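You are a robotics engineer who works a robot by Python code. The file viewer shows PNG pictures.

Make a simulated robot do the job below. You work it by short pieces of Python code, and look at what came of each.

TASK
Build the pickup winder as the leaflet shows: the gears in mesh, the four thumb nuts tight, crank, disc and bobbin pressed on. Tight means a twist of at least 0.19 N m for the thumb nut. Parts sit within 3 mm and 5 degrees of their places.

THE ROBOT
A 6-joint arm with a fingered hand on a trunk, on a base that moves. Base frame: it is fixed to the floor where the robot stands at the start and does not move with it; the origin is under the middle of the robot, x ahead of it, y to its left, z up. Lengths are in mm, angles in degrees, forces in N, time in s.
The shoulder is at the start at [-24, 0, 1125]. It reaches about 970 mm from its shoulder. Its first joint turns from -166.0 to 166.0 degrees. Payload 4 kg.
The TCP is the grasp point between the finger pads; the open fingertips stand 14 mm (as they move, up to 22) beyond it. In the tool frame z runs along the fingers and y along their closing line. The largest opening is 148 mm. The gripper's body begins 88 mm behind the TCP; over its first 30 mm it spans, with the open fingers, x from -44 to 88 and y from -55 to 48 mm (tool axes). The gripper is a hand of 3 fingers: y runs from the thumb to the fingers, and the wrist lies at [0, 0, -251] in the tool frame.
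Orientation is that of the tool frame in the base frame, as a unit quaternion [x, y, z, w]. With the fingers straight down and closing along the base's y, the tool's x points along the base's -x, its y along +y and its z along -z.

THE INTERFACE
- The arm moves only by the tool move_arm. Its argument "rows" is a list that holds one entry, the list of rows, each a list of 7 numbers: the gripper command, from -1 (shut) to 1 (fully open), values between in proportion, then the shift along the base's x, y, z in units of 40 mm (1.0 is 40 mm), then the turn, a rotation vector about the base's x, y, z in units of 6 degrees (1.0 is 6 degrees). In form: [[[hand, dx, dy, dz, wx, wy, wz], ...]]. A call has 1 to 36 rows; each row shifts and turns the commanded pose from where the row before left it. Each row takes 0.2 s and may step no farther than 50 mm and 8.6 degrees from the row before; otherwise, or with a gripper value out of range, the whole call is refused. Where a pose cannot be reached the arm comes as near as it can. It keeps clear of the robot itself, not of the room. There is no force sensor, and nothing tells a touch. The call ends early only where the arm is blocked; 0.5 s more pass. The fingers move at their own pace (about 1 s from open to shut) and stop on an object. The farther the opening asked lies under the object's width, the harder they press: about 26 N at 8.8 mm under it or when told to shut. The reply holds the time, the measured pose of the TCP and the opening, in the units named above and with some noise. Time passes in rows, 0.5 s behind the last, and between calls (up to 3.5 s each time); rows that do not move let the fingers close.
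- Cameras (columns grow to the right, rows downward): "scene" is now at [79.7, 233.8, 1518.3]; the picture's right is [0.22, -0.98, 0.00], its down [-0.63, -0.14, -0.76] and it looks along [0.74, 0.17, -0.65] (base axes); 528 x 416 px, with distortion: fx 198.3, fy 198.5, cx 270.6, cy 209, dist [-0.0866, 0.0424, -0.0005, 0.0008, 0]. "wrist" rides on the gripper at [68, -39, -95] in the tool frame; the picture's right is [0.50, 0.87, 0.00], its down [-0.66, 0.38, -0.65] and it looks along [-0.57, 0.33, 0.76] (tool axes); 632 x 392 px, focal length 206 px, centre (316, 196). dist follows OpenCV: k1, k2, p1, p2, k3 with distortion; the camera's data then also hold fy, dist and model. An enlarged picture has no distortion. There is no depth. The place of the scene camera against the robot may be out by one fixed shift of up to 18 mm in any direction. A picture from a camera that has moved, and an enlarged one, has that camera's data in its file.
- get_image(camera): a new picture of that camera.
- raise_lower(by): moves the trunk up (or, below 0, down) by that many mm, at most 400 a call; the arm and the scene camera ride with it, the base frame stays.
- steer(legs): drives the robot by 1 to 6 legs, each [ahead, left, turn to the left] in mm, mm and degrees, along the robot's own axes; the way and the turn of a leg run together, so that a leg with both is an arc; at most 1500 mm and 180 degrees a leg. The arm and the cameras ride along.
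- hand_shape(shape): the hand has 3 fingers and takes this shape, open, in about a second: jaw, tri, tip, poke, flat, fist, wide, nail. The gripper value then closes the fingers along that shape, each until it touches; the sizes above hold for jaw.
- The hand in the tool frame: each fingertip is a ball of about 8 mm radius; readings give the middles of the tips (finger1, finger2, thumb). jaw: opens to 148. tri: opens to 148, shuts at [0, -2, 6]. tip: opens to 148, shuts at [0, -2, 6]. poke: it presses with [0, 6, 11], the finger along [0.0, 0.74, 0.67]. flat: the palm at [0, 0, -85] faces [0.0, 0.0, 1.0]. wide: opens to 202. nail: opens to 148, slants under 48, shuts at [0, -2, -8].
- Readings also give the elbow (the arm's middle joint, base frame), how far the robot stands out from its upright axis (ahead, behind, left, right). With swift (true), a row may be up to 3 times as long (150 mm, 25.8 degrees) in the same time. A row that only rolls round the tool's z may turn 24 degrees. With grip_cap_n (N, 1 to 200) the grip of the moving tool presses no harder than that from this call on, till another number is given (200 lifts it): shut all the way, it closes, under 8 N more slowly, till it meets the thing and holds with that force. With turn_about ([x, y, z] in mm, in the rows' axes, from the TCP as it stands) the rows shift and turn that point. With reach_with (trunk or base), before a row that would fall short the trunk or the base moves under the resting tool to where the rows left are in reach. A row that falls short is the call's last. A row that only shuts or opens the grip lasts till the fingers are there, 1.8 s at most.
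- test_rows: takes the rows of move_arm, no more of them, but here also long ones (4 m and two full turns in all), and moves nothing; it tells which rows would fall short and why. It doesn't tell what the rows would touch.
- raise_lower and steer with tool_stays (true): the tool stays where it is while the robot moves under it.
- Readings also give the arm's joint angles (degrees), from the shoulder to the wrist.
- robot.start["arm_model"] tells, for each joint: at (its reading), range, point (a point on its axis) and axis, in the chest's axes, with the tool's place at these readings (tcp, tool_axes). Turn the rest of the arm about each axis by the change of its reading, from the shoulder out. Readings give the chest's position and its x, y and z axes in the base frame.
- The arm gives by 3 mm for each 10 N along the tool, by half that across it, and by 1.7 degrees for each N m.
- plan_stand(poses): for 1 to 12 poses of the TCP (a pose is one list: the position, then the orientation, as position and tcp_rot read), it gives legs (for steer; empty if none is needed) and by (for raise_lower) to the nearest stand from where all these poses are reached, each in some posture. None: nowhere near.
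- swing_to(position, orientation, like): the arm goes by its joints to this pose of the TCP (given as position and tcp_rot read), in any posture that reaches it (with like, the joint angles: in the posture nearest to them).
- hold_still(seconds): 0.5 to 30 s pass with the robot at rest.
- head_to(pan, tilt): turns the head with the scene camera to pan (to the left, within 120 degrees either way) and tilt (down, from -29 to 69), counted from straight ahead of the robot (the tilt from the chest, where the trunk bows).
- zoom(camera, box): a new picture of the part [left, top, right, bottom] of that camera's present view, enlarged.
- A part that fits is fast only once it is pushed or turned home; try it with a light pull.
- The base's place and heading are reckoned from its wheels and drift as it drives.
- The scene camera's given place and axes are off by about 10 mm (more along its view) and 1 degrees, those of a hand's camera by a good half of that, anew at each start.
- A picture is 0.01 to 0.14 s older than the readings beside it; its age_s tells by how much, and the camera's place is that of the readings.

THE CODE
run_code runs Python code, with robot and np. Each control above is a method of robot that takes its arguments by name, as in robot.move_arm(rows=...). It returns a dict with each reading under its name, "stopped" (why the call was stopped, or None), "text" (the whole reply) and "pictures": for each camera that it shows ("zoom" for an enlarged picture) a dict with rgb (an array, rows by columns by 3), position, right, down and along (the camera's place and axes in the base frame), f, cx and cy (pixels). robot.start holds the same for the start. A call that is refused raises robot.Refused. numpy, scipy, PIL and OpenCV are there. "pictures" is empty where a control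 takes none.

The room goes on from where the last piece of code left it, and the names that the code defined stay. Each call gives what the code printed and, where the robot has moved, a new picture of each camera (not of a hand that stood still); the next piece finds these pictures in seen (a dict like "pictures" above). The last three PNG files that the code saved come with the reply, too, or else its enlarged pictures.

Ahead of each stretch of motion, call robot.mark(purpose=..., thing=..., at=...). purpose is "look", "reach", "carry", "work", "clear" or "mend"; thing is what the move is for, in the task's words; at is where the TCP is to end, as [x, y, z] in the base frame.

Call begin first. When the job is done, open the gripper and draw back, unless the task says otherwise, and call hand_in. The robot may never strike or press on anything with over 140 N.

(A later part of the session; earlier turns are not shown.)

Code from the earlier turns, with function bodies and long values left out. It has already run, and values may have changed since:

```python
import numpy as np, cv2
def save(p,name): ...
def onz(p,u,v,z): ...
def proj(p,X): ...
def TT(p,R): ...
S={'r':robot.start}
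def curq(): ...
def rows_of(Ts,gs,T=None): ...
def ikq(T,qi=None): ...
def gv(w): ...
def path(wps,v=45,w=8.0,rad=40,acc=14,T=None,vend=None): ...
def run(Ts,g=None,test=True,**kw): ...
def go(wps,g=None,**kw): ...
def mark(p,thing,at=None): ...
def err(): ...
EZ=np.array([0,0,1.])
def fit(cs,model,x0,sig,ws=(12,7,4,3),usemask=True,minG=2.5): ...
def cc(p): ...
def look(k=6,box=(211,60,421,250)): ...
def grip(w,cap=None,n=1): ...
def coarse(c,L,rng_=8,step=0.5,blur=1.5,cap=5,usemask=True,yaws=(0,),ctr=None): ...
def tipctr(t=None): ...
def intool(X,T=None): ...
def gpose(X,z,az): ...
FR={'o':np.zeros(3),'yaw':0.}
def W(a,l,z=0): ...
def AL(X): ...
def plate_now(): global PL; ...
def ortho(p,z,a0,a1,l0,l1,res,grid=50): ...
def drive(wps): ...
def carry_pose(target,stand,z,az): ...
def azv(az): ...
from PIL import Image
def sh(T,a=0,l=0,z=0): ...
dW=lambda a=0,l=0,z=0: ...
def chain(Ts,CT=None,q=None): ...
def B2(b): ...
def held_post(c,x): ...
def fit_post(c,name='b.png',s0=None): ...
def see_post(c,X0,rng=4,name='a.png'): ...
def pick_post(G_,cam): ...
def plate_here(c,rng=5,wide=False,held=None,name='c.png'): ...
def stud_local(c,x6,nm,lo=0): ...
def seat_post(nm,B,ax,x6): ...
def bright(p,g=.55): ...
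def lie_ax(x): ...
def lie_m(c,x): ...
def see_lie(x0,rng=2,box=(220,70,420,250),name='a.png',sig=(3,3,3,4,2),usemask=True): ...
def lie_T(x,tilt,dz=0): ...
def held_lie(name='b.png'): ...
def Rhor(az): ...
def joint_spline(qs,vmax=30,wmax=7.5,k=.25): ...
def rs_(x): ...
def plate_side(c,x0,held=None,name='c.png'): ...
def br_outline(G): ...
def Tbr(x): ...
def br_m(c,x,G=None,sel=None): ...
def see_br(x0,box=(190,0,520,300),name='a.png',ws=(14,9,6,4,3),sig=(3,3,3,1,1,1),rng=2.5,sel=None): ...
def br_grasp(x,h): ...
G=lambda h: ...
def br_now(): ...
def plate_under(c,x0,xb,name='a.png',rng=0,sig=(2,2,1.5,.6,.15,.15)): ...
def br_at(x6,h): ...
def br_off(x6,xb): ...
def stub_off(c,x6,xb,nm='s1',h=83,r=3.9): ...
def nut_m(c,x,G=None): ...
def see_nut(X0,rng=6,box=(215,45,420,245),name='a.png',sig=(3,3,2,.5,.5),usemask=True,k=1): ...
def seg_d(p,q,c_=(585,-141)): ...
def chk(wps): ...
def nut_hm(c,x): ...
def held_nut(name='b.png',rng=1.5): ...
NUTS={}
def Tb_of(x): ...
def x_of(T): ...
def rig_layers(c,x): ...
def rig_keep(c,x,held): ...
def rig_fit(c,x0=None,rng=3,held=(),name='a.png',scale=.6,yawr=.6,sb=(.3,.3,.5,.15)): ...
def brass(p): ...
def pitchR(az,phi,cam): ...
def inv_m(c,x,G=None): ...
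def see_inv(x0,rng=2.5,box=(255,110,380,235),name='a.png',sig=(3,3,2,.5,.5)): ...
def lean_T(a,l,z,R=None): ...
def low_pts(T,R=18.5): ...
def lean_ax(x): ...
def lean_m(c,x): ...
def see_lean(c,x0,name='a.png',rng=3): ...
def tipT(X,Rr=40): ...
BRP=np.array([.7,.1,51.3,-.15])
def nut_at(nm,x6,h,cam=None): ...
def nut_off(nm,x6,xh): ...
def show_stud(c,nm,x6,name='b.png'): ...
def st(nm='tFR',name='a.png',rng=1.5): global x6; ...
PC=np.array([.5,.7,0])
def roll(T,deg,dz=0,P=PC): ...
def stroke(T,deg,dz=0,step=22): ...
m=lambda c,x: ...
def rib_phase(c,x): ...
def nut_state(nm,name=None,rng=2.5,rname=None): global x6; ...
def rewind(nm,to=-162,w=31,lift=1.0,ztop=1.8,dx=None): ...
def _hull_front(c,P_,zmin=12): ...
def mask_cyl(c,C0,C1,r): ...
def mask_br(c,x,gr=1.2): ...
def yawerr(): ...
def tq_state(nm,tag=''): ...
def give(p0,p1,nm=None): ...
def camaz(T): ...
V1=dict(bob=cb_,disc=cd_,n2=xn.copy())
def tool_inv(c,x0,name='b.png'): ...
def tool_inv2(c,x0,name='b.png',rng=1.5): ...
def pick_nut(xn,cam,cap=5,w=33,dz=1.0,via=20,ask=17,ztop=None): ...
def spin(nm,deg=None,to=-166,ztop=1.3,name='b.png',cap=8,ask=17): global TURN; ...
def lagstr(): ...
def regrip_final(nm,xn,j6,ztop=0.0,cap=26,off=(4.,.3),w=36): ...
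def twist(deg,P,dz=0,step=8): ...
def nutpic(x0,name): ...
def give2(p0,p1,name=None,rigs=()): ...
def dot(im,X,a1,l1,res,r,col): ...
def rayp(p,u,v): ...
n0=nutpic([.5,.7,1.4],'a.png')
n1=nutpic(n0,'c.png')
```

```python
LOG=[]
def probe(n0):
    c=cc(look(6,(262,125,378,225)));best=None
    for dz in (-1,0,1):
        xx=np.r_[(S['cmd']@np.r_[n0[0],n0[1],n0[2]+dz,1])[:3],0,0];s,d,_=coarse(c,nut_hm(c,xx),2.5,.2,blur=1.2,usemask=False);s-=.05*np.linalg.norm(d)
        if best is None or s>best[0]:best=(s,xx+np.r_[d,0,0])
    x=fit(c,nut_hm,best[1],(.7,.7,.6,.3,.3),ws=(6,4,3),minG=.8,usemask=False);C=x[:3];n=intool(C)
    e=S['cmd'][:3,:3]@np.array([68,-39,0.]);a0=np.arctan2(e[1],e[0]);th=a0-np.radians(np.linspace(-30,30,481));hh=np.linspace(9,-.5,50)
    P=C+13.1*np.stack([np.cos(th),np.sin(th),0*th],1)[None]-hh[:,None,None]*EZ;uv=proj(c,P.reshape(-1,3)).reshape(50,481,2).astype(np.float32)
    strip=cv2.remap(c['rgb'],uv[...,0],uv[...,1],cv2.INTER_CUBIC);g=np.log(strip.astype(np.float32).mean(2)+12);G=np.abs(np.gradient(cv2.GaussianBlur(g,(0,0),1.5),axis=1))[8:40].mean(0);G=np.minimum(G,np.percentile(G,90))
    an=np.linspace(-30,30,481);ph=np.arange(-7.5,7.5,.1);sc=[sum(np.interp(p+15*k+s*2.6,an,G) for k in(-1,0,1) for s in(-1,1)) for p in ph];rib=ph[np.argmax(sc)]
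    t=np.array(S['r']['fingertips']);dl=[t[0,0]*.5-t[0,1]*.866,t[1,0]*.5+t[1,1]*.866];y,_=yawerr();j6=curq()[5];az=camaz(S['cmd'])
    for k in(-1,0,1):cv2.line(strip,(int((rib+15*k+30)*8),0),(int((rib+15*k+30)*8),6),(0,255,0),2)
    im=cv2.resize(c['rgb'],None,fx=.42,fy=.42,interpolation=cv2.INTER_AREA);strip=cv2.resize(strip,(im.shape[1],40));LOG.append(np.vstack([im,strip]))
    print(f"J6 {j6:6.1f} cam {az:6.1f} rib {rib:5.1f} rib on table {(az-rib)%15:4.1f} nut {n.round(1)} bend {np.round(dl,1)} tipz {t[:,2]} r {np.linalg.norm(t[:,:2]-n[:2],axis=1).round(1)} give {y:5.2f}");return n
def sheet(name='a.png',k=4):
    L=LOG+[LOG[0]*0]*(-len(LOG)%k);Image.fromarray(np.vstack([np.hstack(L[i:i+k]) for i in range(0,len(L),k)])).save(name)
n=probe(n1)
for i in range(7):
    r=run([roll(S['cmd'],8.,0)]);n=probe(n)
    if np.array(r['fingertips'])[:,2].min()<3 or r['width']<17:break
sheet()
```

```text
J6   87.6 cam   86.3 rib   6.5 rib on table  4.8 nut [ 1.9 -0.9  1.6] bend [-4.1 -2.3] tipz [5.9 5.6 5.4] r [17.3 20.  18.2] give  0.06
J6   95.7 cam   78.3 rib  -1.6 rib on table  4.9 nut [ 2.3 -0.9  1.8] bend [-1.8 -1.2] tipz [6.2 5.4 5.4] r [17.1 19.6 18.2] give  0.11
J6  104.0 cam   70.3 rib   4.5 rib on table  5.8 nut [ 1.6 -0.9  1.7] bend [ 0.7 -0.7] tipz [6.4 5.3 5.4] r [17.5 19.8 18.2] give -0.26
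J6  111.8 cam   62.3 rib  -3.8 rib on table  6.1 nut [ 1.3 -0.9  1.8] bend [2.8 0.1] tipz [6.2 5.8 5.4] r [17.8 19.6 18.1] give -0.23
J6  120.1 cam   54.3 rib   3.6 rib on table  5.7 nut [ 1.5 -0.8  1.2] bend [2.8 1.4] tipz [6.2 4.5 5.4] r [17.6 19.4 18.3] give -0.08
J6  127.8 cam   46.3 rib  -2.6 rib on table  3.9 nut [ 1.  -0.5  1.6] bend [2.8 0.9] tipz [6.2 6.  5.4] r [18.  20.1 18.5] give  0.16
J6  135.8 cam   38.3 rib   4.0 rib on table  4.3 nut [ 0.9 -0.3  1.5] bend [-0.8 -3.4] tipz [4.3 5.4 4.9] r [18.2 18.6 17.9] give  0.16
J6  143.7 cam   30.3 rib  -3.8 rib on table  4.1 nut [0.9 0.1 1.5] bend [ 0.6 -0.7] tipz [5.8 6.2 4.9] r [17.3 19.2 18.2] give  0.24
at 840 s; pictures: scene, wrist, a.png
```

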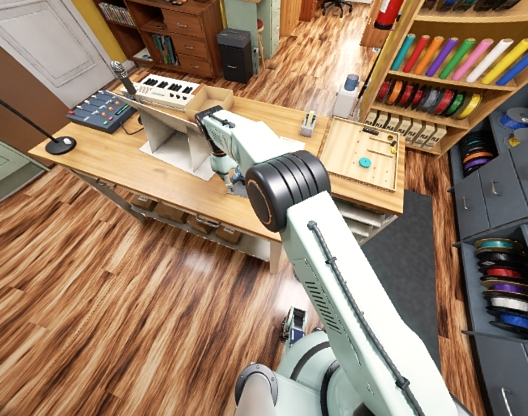

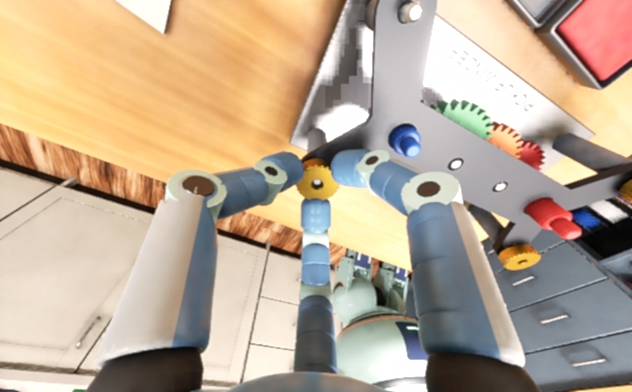

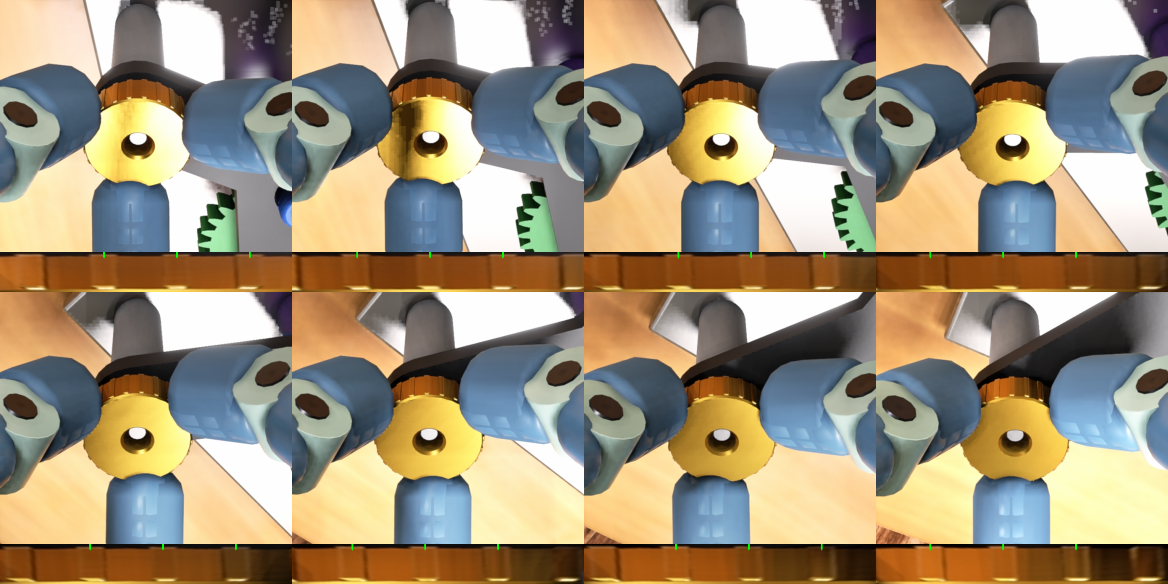

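```python
xn=np.r_[(S['cmd']@np.r_[n,1])[:3],0,0];LOG=[]
def regrip_final(nm,xn,j6,ztop=0.0,off=(3.,.3),w=35):
    T=S['cmd'].copy();deg=j6-curq()[5];R=roll(T,deg)[:3,:3];Tg=TT(xn[:3]-R@np.array([off[0],off[1],ztop]),R);up=max(Tg[2,3]-T[2,3],0)+1.
    St=stroke(T,deg,0,23);Ts=[T,sh(T,0,0,up)]
    for i,t in enumerate(St):
        t=t.copy();t[2,3]+=up;Ts.append(t)
    r=run(Ts+[Tg],[gv(w-6)]+[gv(w)]*len(Ts));x,c=see_nut(np.r_[xn[:3],0,0],2.5,box=(255,110,380,235),name=None);o=intool(x[:3])-[off[0],off[1],ztop]
    if np.abs(o).max()>.8:
        T=S['cmd'].copy();T[:3,3]+=T[:3,:3]@o;r=run([T])
    return x
xn=regrip_final('tNL',xn,73,ztop=-.8)
r=run([S['cmd']],gv(10),test=False,grip_cap_n=200);n=probe([3,.3,-.8])
r=twist(12,[3,.4],0,6);n=probe(n)
r=twist(8,[3,.4],-.2,5);n=probe(n);sheet(k=3)
```

```text
nut top [585.52 309.72 885.46] [0.1 0.2] n=98 in=0.72 med=0.54 in tool [ 3.96 -1.43 -0.25]
J6   73.1 cam  101.0 rib   5.8 rib on table  5.2 nut [ 1.9  0.3 -1.4] bend [-1.3 -1.2] tipz [4.  4.3 4.1] r [15.4 16.8 16.3] give -0.22
J6   85.0 cam   89.0 rib  -5.4 rib on table  4.4 nut [ 1.8  0.8 -1.2] bend [0.5 2.9] tipz [4.9 3.4 4.9] r [14.1 16.  14.9] give  0.13
J6   92.8 cam   81.0 rib   3.1 rib on table  2.9 nut [ 2.2  1.1 -1.5] bend [2.1 2.7] tipz [5.  4.  4.7] r [13.6 16.5 14.3] give  0.46
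at 846 s; pictures: scene, wrist, a.png
```

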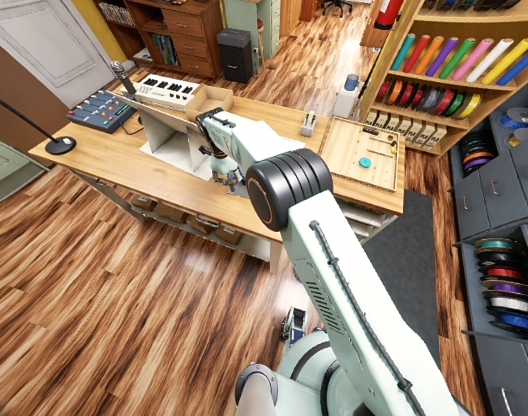

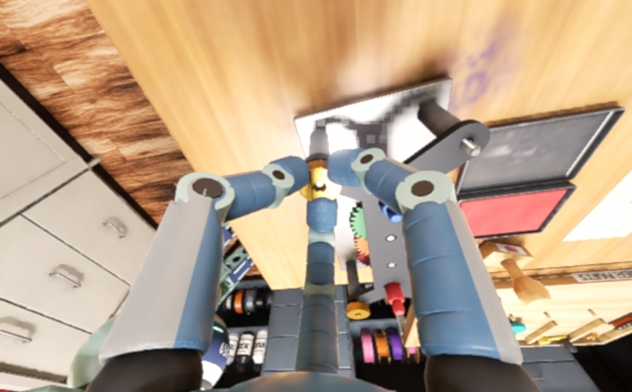

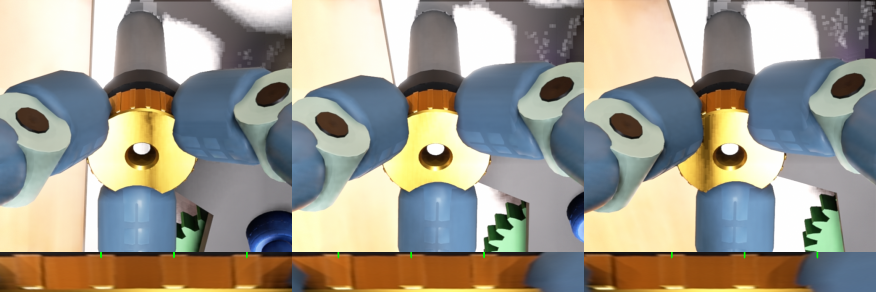

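```python
def dith(P,sg=1):
    T=S['cmd'].copy();return run([roll(T,sg*d,0,np.array([P[0],P[1],0.])) for d in (.6,1.,.7,.3,0)],test=False)
full=lambda:cc(look(2,(0,0,632,392)))
A1=full();y=[yawerr()[0]];r=dith([3,.4]);A2=full();y.append(yawerr()[0]);n=probe(n)
r=grip(37);B1=full();y.append(yawerr()[0]);r=dith([3,.4]);B2=full();y.append(yawerr()[0]);print(np.round(y,2))
gs=[give(a,B1) for a in (A1,A2,B2)];n=probe(n);sheet(k=3)
```

```text
J6   93.1 cam   81.0 rib  -4.3 rib on table 10.3 nut [ 1.5  1.  -1.6] bend [-0.9  0.7] tipz [5.  4.6 4.7] r [12.5 15.4 14.2] give  0.15
w 37.2 [[22.9, 13.4, 5.2], [-22.3, 12.9, 5.5], [-0.7, -27.1, 6.4]] t 848.9
[ 0.46  0.15 -0.01  0.13]
give [-0.06 -0.07 -0.57] [-0.067  0.019  0.453] n 446 med 0.08 -> torque 0.267 N m
give [-0.06  0.84 -0.37] [0.001 0.013 0.205] n 449 med 0.2 -> torque 0.121 N m
give [-0.02  0.06  0.16] [ 0.002 -0.003  0.142] n 506 med 0.1 -> torque 0.084 N m
J6   93.2 cam   81.0 rib  -5.3 rib on table 11.3 nut [ 2.1  1.1 -0.6] bend [-0.2 -0.1] tipz [5.2 5.4 6.4] r [24.2 28.  28.3] give  0.13
at 850 s; pictures: scene, wrist, a.png
```

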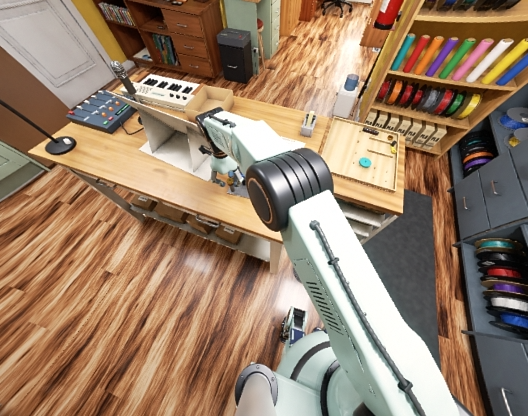

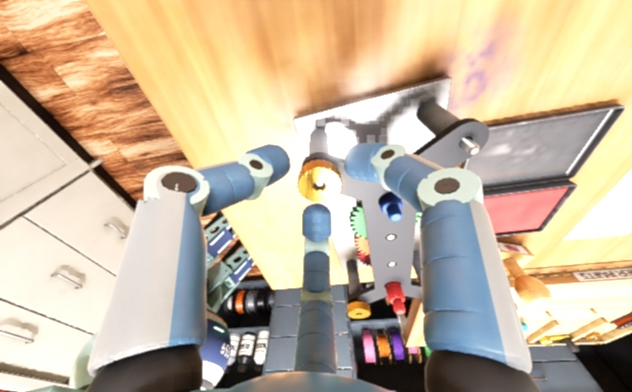

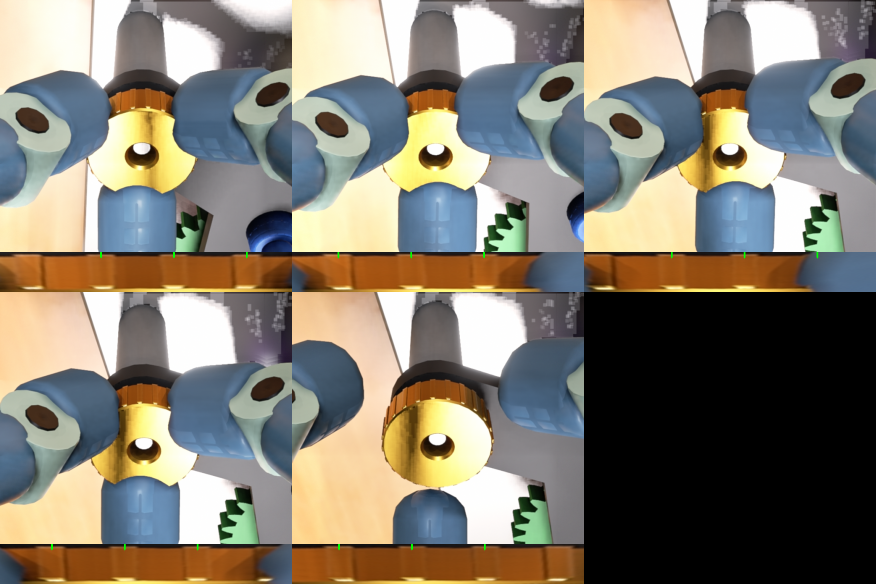

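```python
xn=np.r_[(S['cmd']@np.r_[n,1])[:3],0,0];LOG=[]
xn=regrip_final('tNL',xn,70,ztop=-.8)
r=run([S['cmd']],gv(10),test=False,grip_cap_n=200);n=probe([3,.3,-.8])
for d in (13,7,7):
    r=twist(d,[3,.4],0,7);n=probe(n)
    if np.array(r['fingertips'])[:,2].min()<2.5:break
sheet(k=4)
```

```text
nut top [585.06 309.69 886.26] [0.  0.2] n=96 in=0.78 med=0.37 in tool [ 3.95 -0.51 -1.99]
J6   69.9 cam  104.2 rib   3.0 rib on table 11.2 nut [ 2.6  0.9 -0.8] bend [ 1.7 -1.6] tipz [5.7 4.3 4.1] r [16.  18.6 16.8] give  0.07
J6   83.0 cam   91.2 rib   5.8 rib on table 10.4 nut [ 2.9  1.5 -0.7] bend [4.7 2.3] tipz [5.9 4.9 4.1] r [16.2 18.2 17.5] give  0.15
J6   90.0 cam   84.2 rib  -1.3 rib on table 10.5 nut [ 2.6  1.4 -0.6] bend [2.1 3.3] tipz [6.3 5.  4.1] r [16.8 17.  17.4] give  0.30
J6   97.2 cam   77.2 rib  -7.4 rib on table  9.6 nut [ 2.9  1.6 -0.9] bend [2.9 3.8] tipz [6.3 5.1 5.5] r [15.8 17.8 17. ] give  0.11
at 856 s; pictures: scene, wrist, a.png
```

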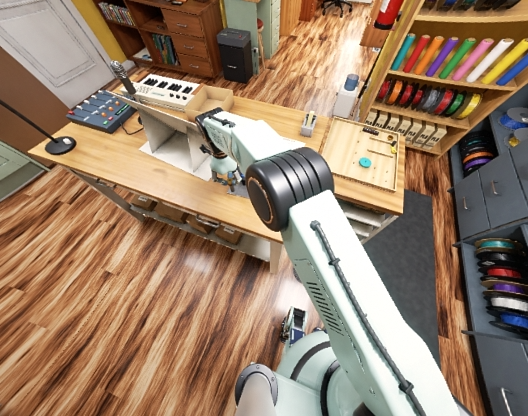

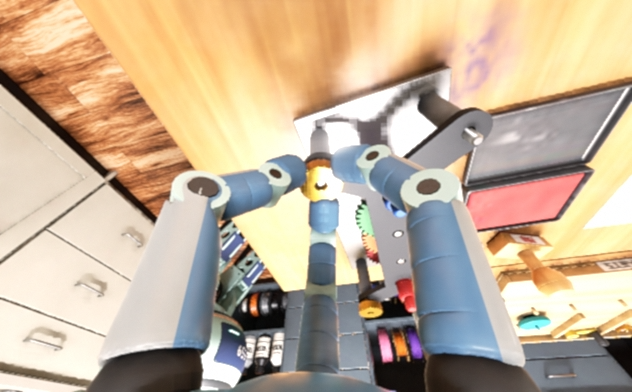

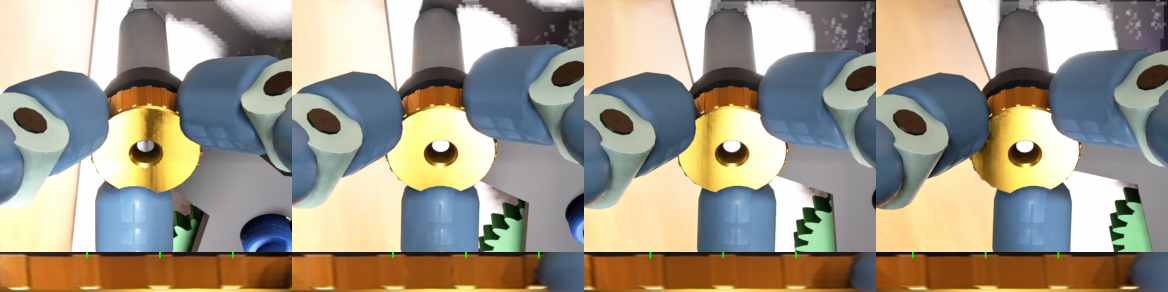

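```python
LOG=[]
r=run([S['cmd']],-1,test=False,grip_cap_n=200);print(r['text'][:400]);n=probe(n);sheet(k=2)
```

```text
time_s: 856.9
position: [281.0, 483.1, 882.4]
tcp_rot: [0.758, 0.652, 0.008, -0.001]
width: 20.5
shape: tri
fingertips: [[14.6, 12.0, 6.6], [-13.1, 9.9, 4.6], [0.5, -15.7, 4.6]]
joint angles: [-51.1, 59.8, 0.0, 49.7, -7.4, 64.9, 97.1]
elbow: [264.6, 149.2, 1241.9]
joints allow a turn about the tool's z of: [70.0, -270.0]
trunk travel left (down, up): [-268.0, 49.0]
robot x, y, heading: [247.9, -18
J6   97.1 cam   77.2 rib  -0.1 rib on table  2.3 nut [ 2.2  1.4 -0.6] bend [-3.1  2. ] tipz [6.6 4.6 4.6] r [16.3 17.5 17.2] give  0.17
at 857 s; pictures: scene, wrist, a.png
```

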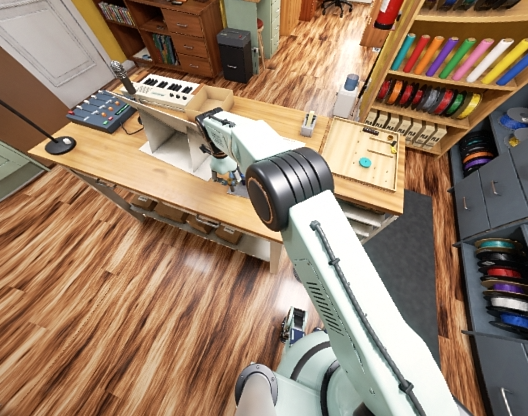

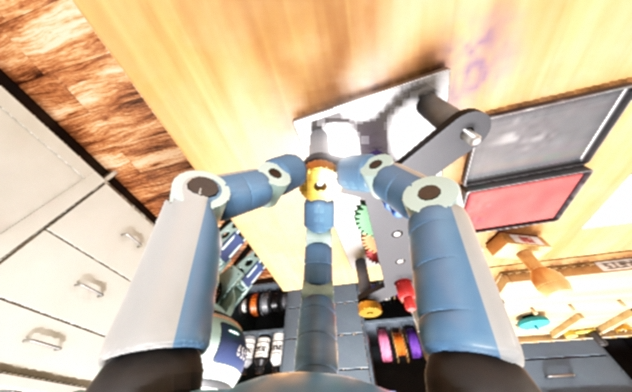

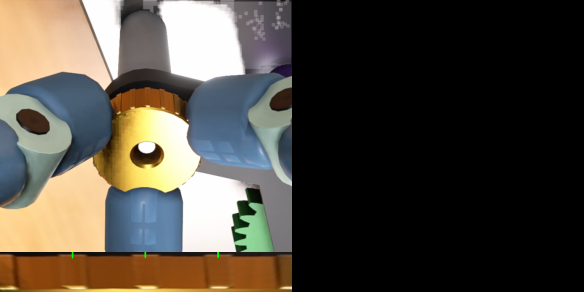

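```python
xn=np.r_[(S['cmd']@np.r_[n,1])[:3],0,0];LOG=[]
xn=regrip_final('tNL',xn,70,ztop=.2,off=(2.3,.3));n=probe([2.3,.3,.2]);T=S['cmd'].copy()
r=run([T,sh(T,0,0,-.2),sh(T,0,0,-.6),sh(T,0,0,-1.1),sh(T,0,0,-1.6),sh(T,0,0,-2.)],[gv(24)]+[gv(10)]*5,test=False,grip_cap_n=200);n=probe([2.3,.3,-1.5]);sheet(k=2)
```

```text
nut top [585.6  308.66 885.9 ] [0.1 0.4] n=96 in=0.77 med=0.50 in tool [2.61 0.45 0.35]
J6   69.5 cam  104.3 rib  -3.5 rib on table  2.8 nut [2.6 0.4 0.3] bend [-0.3  0.6] tipz [5.9 5.6 4.8] r [23. 27. 26.] give  0.02
J6   69.6 cam  104.3 rib  -3.6 rib on table  2.9 nut [ 2.5 -0.1 -1.2] bend [1.1 0.6] tipz [3.5 4.2 2.3] r [16.2 18.  17.3] give -0.02
at 861 s; pictures: scene, wrist, a.png
```

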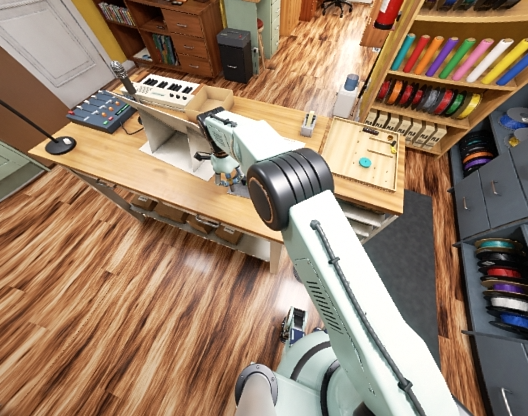

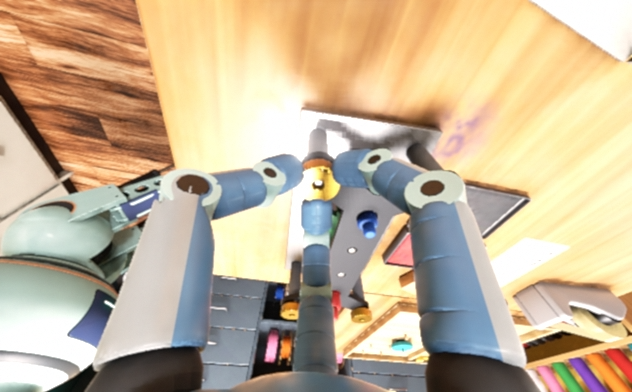

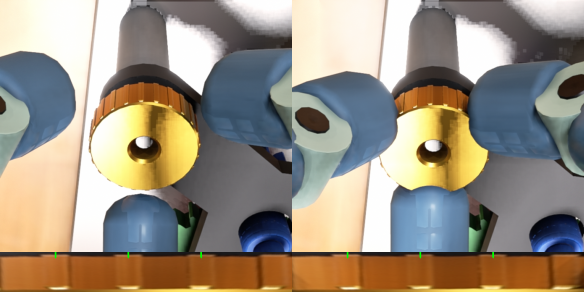

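```python
LOG=[];T=S['cmd'].copy()
r=run([T],gv(32),test=False);n=probe([2.5,.3,-1.7]);r=run([T],gv(10),test=False,grip_cap_n=200);n=probe(n);sheet(k=2)
```

```text
J6   69.6 cam  104.3 rib  -3.6 rib on table  2.9 nut [ 2.5  0.3 -0.7] bend [-0.7  0.2] tipz [4.7 4.4 3.7] r [18.  20.5 19.7] give -0.05
J6   69.6 cam  104.3 rib  -3.2 rib on table  2.5 nut [ 2.5 -0.1 -1.1] bend [ 0.7 -0. ] tipz [3.6 4.4 4.3] r [17.5 18.8 18.5] give -0.05
at 863 s; pictures: scene, wrist, a.png
```

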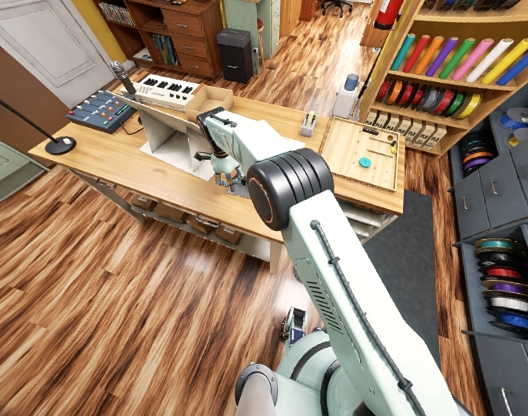

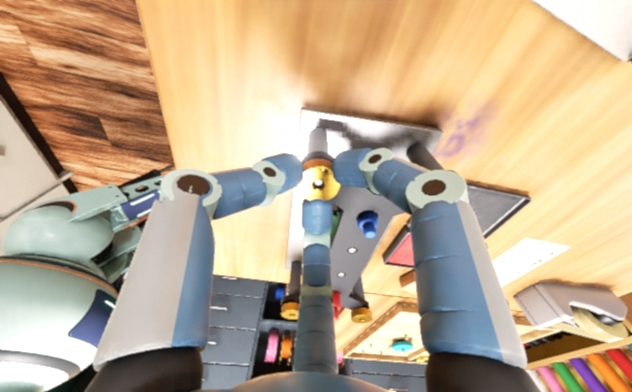

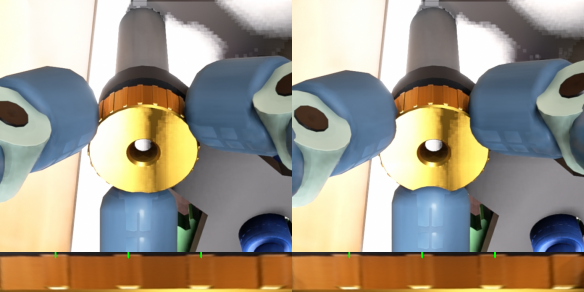

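```python
NUTS['tNL']=0;T=S['cmd'].copy();mark('clear','thumb nut',sh(T,0,0,33)[:3,3])
r=run([T,T,sh(T,0,0,4)],[gv(28),gv(33),gv(33)],grip_cap_n=8)
c=cc(look(4,(100,0,560,290)));x6=rig_fit(c,np.r_[W(635.5,215.5,816),39.4,0,0,BRP],rng=4,name='a.png');print(AL(x6[:3]));PREF=(float(AL(x6[:3])[0]),float(AL(x6[:3])[1]),float(x6[3]-FR['yaw']));plate_now()
stand=(665,-745);wps=[(292,-450),stand];print(chk(wps))
Tc=carry_pose(W(1148,-280),stand,918,330);print(AL(Tc[:3,3]),ikq(Tc,curq()+[10,0,0,0,0,-230]))
T0_=S['cmd'].copy();T1=sh(T0_,0,0,32);n_=13;s=np.cumsum(np.r_[.5,np.ones(n_-2),.5]);s/=s[-1]
deg=-((camaz(Tc)-camaz(T1))%360);Ts=[sh(T0_,0,0,12),sh(T0_,0,0,27)]+[TT(T1[:3,3]+(Tc[:3,3]-T1[:3,3])*u,roll(T1,deg*u)[:3,:3]) for u in s]
print(deg,robot.test_rows(rows=[rows_of(Ts,[gv(31)]*len(Ts),S['cmd'])])['text'])
```

```text
rig [637.29 216.08 818.14] [39.53 -0.4   0.26  0.96  0.16 50.79 -0.09] n=124 in=0.88 med=0.22 [80, 44, 0]
[637.292 216.082 818.145]
[(402, 448), (424, 344)]
[662.544 234.896 918.   ] (array([ -42.04 ,   57.867,   45.657,   -5.677,   70.595, -165.479]), np.float64(0.036498621851527434))
-225.5138776419616 every row is in reach
fingertips at the last pose, as now bent (base frame): [[400.0, 449.0, 910.0], [369.0, 466.0, 911.0], [396.0, 485.0, 911.0]]
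at 864 s; pictures: scene, wrist, a.png
```

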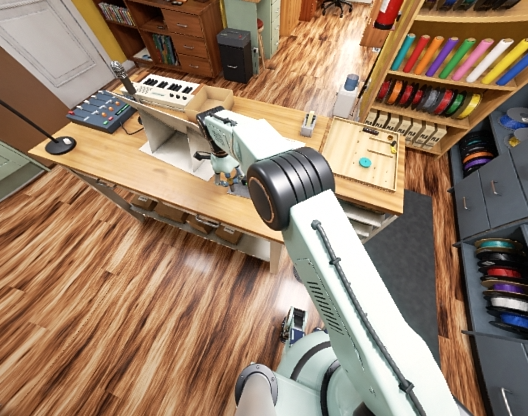

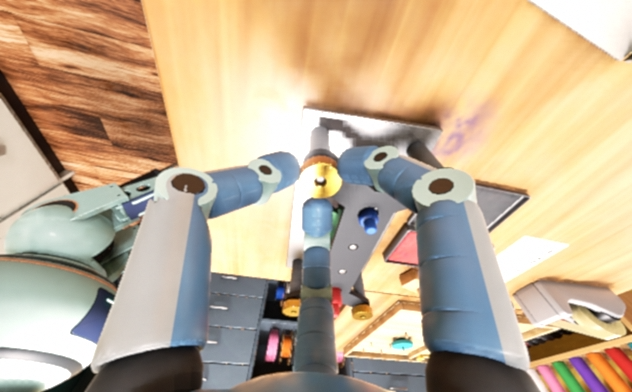

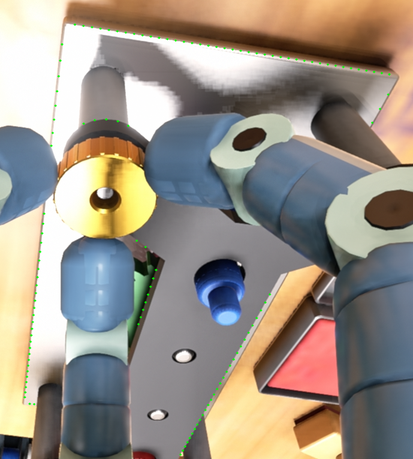

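```python
print(S['r']['width'],S['r']['fingertips']);assert tipctr()[1]>20
r=run(Ts[:2],gv(36));print(r['width'],r['fingertips']);mark('reach','thumb nut',W(1148,-280,824));r=run(Ts[2:],gv(31));print(r['width'],r['fingertips'])
r=drive(wps)
```

```text
32.5 [[19.1, 10.8, 5.0], [-16.2, 8.9, 3.5], [-0.6, -20.5, 4.3]]
34.5 [[21.9, 11.9, 6.1], [-21.6, 11.1, 5.5], [0.4, -24.7, 7.1]]
Traceback (most recent call last):
  File "code379", line 2, in <module>
    r=run(Ts[:2],gv(36));print(r['width'],r['fingertips']);mark('reach','thumb nut',W(1148,-280,824));r=run(Ts[2:],gv(31));print(r['width'],r['fingertips'])
                                                                                                        ~~~^^^^^^^^^^^^^^^
  File "code26", line 39, in run
    r=upd(robot.move_arm(rows=[rows[i:i+36]],**kw))
          ~~~~~~~~~~~~~~^^^^^^^^^^^^^^^^^^^^^^^^^^
Refused: row 1 steps farther than a row can; nothing moved
at 865 s; pictures: scene, wrist
```

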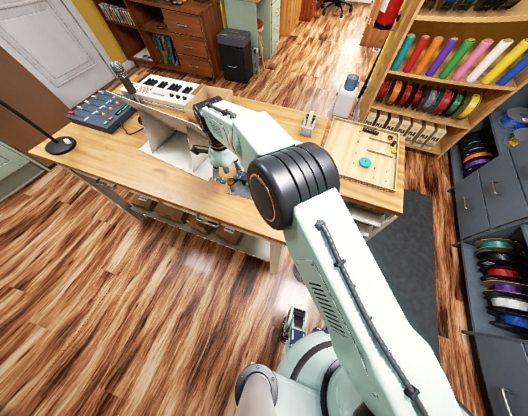

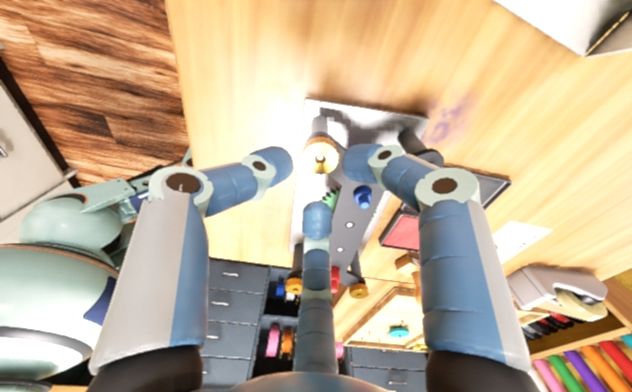

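```python
Tc=carry_pose(W(1148,-280),stand,918,215);Ts=path([Tc],v=20,w=8.4,acc=10);print(len(Ts))
r=run(Ts,gv(31));r=drive(wps)
```

```text
15
base [ 666.8 -734.2] 1.0 tcp [1148.2 -265.6  918. ] t 873.8
at 874 s; pictures: scene, wrist
```

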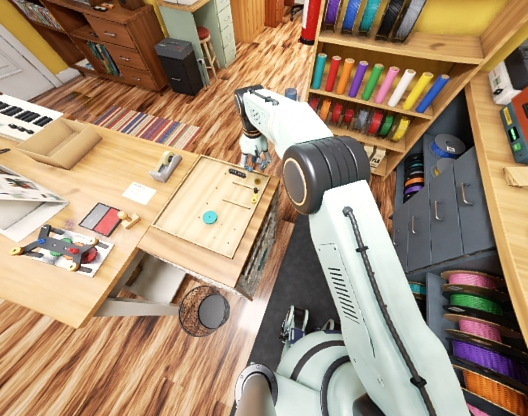

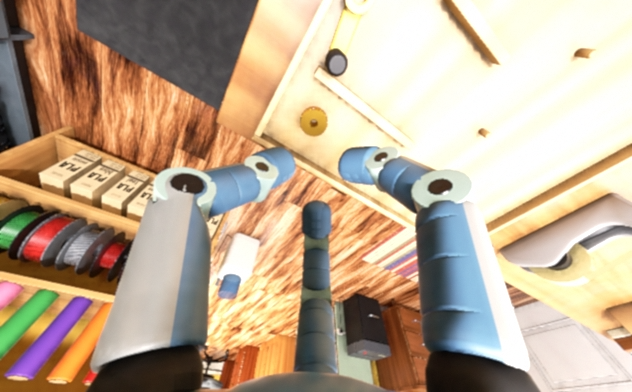

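```python
X0=onz(cc(look(1,(0,0,632,392))),314,123,823.5);print(AL(X0))
xn,c=see_nut(X0,5,box=(260,70,370,170),name='a.png',k=2,sig=(3,3,1,.5,.5))
c=cc(look(6,(240,0,420,200)));V1['crank']=c;im=ortho(c,823.5,1020,1200,-330,-210,.15,10);Image.fromarray(im).save('b.png')
save(cc(look(6,(305,0,385,90))),'c.png')
```

```text
[1148.435 -269.627  823.5  ]
nut top [1148.28 -269.95  825.51] [-0.5 -0.4] n=101 in=0.80 med=0.27 in tool [ 0.34 -4.36 92.49]
at 874 s; pictures: a.png, b.png, c.png
```

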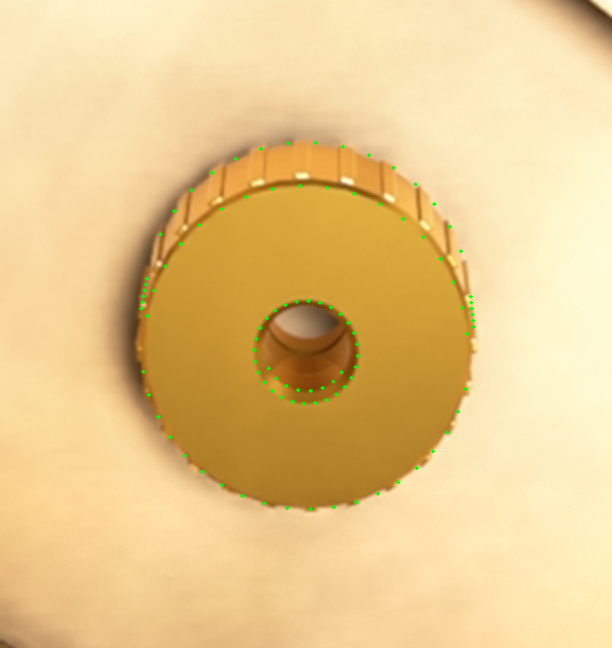

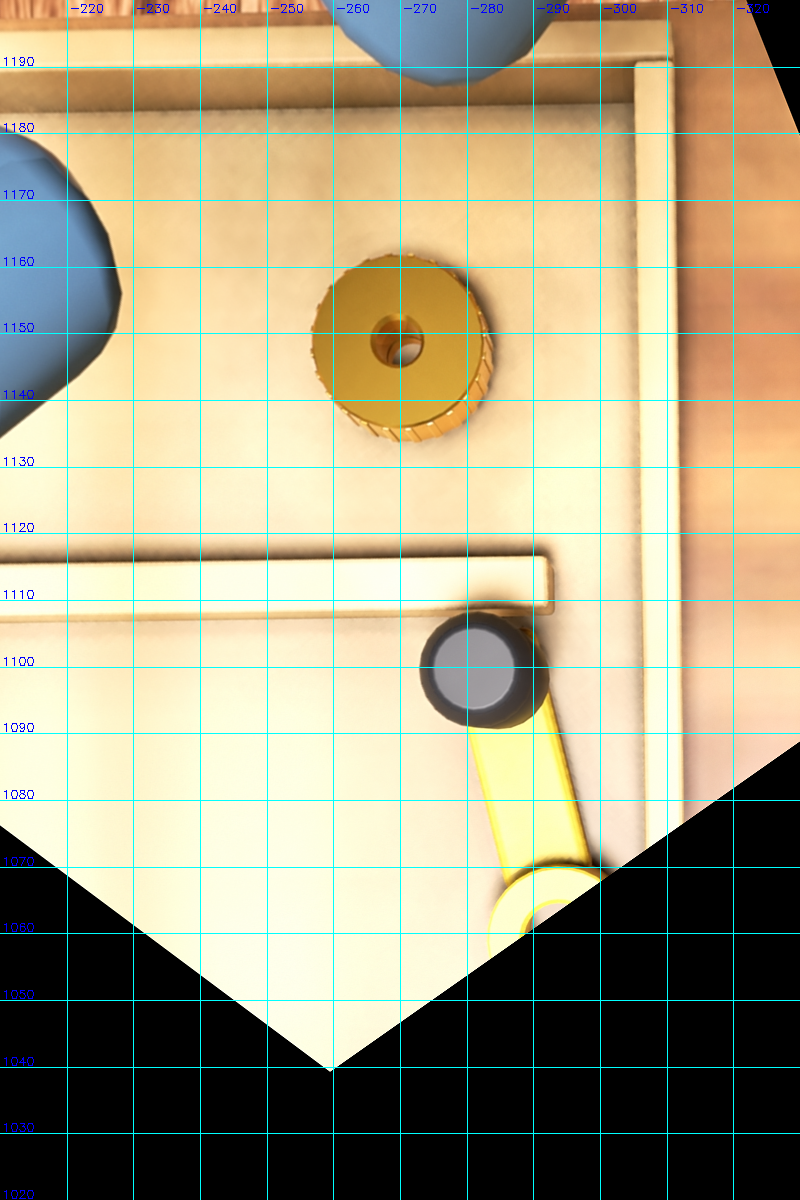

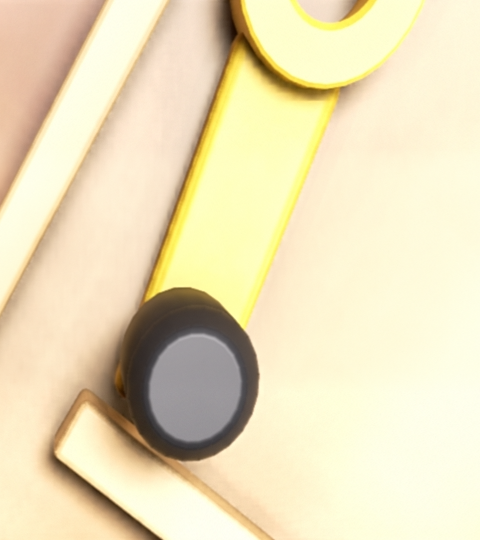

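```python
X0=W(1148.6,-269.8,824.3);OFF=azv(68)*2.2
Th=gpose(X0+OFF,856,320);mark('reach','thumb nut',gpose(X0+OFF,825.5,320)[:3,3])
Ts=path([gpose(X0+OFF,880,290),Th],v=20,w=8.4,acc=9);print(len(Ts),chain(Ts)[-1].round(0))
r=run(Ts,gv(30))
xn,c=see_nut(X0,4,box=(235,85,400,220),name='a.png')
im=ortho(c,xn[2],1095,1200,-320,-225,.12,10);Tg=gpose(xn[:3]+OFF,xn[2]+1,320)
for t in S['r']['fingertips']:
    t=np.array(t);dot(im,(Tg@np.r_[t,1])[:3],1200,-225,.12,7,(255,0,0));dot(im,(Tg@np.r_[t*[1.25,1.25,1],1])[:3],1200,-225,.12,8.5,(0,0,255))
Image.fromarray(im).save('b.png')
```

```text
15 [ -41.   62.   47.   -6.   65. -155.    0.]
nut top [1148.03 -269.09  824.88] [0.6 0. ] n=90 in=0.78 med=0.46 in tool [ 1.07  2.56 31.12]
at 878 s; pictures: scene, wrist, a.png, b.png
```

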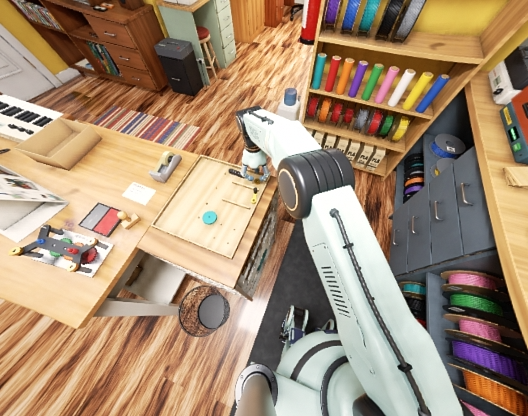

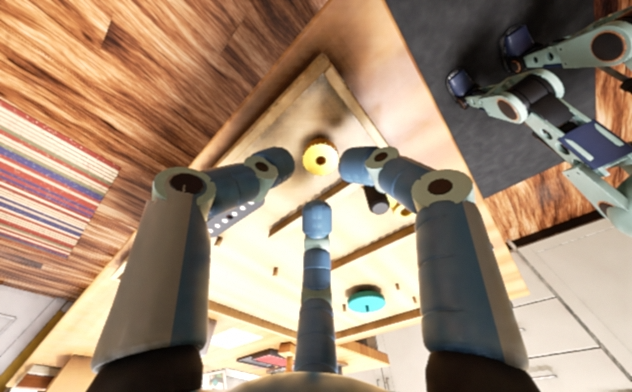

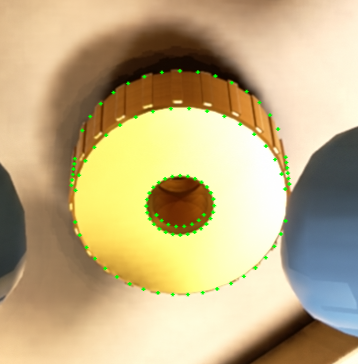

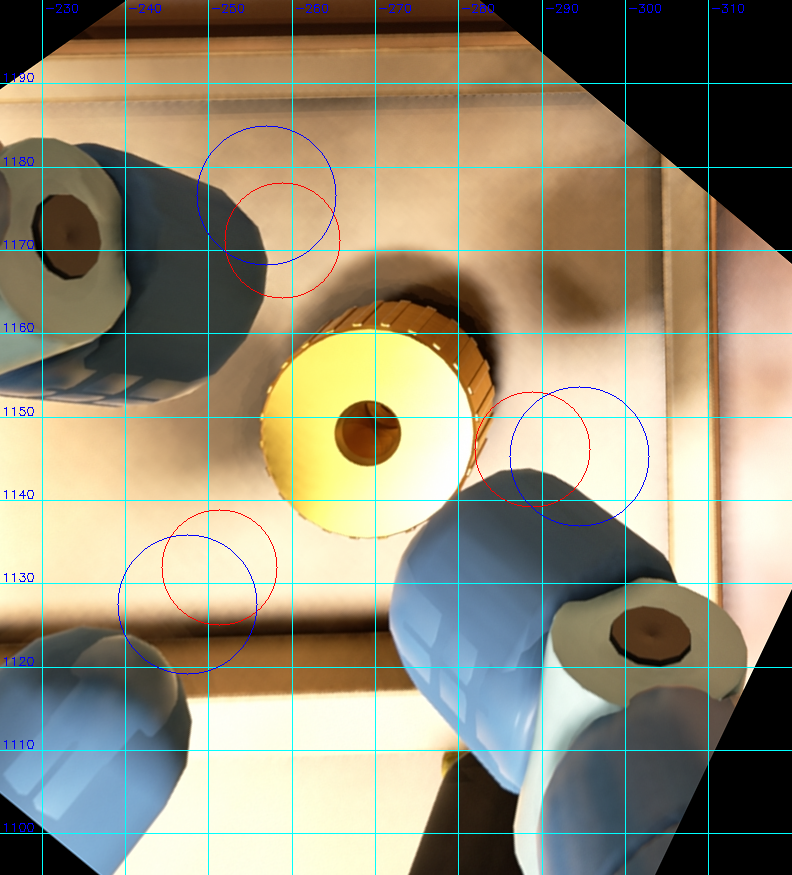

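```python
OFF=dW(.8,1.0);Tg=gpose(xn[:3]+OFF,xn[2]+1.3,320)
r=go([sh(Tg,0,0,15),Tg],g=gv(30),v=12,acc=5,rad=4);print(r['fingertips']);err()
x,c=see_nut(np.r_[xn[:3],0,0],2.5,box=(245,110,390,245),name='a.png',k=2)
```

```text
[[19.9, 10.9, 5.3], [-20.3, 11.4, 5.1], [0.2, -22.9, 6.1]]
cam-cmd [-0.39 -0.83 -2.49] [-0.94 -0.35 -0.29] read-cmd [ 0.6 -2.  -3.4] w 31.5 q [ -41.4   65.9   45.4   -6.4   63.7 -154.4] t 878.8
nut top [1147.27 -269.35  825.69] [ 0.3 -0.7] n=86 in=0.87 med=0.32 in tool [0.95 2.7  0.49]
at 879 s; pictures: scene, wrist, a.png
```

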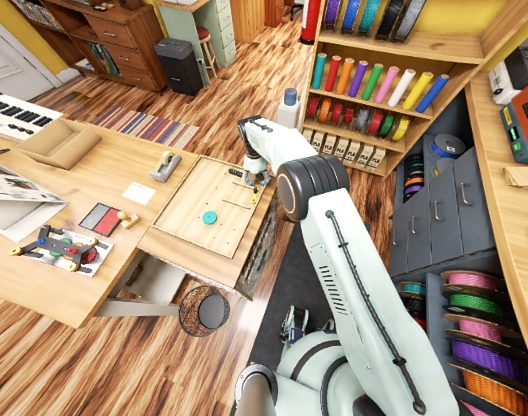

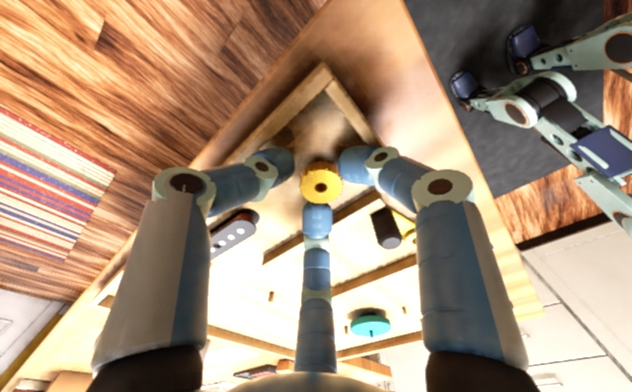

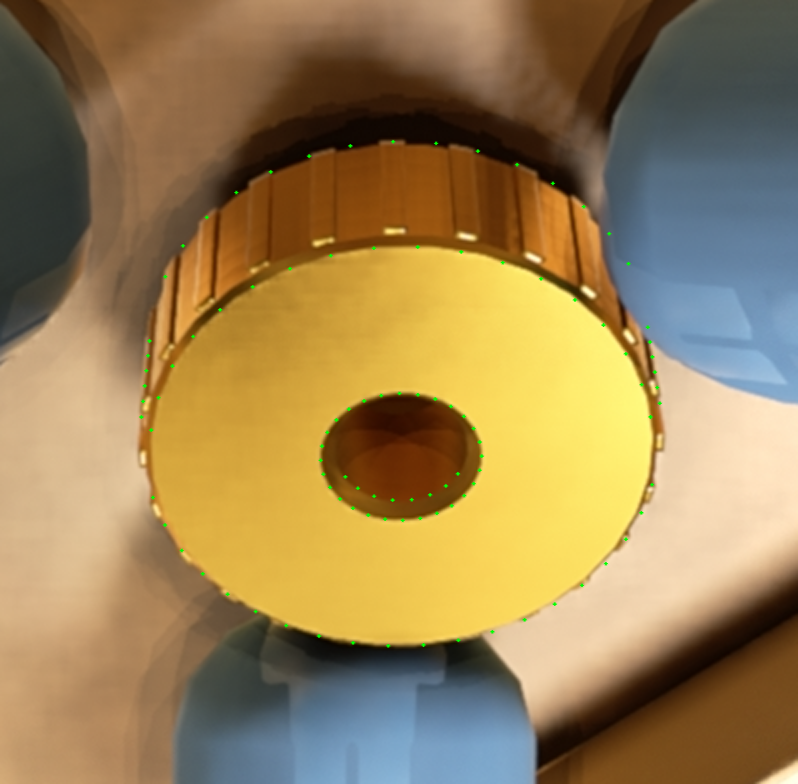

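```python
Tg=sh(Tg,-.3,-.5,.7);S['nutT']=np.array([.5,.8,1.2,0,0]);r=run([Tg],gv(27),test=False,grip_cap_n=5)
r=grip(17,5);held_nut('a.png');mark('carry','thumb nut',W(668,315,917))
r=run([sh(Tg,0,0,3),sh(Tg,0,0,9),sh(Tg,0,0,16)]);print(r['width'],r['fingertips']);xh=held_nut()
```

```text
w 27.9 [[16.9, 8.9, 5.3], [-16.2, 9.1, 3.5], [0.3, -19.1, 4.7]] t 880.2
held nut in tool [ 1.24 -0.33  1.44] tilt [ 3.  -0.3] n=76 in=0.83 med=0.22 [0.18 0.03 0.24 0.36 0.56] tips [ 0.3 -0.2  4.5] 18.9
28.0 [[16.0, 8.8, 3.8], [-16.2, 9.1, 3.5], [0.3, -19.1, 4.7]]
held nut in tool [ 1.02 -0.31  1.7 ] tilt [3.9 0. ] n=76 in=0.91 med=0.29 [0.17 0.03 0.23 0.37 0.51] tips [-0.2 -0.5  4. ] 18.6
at 881 s; pictures: scene, wrist, a.png, b.png
```

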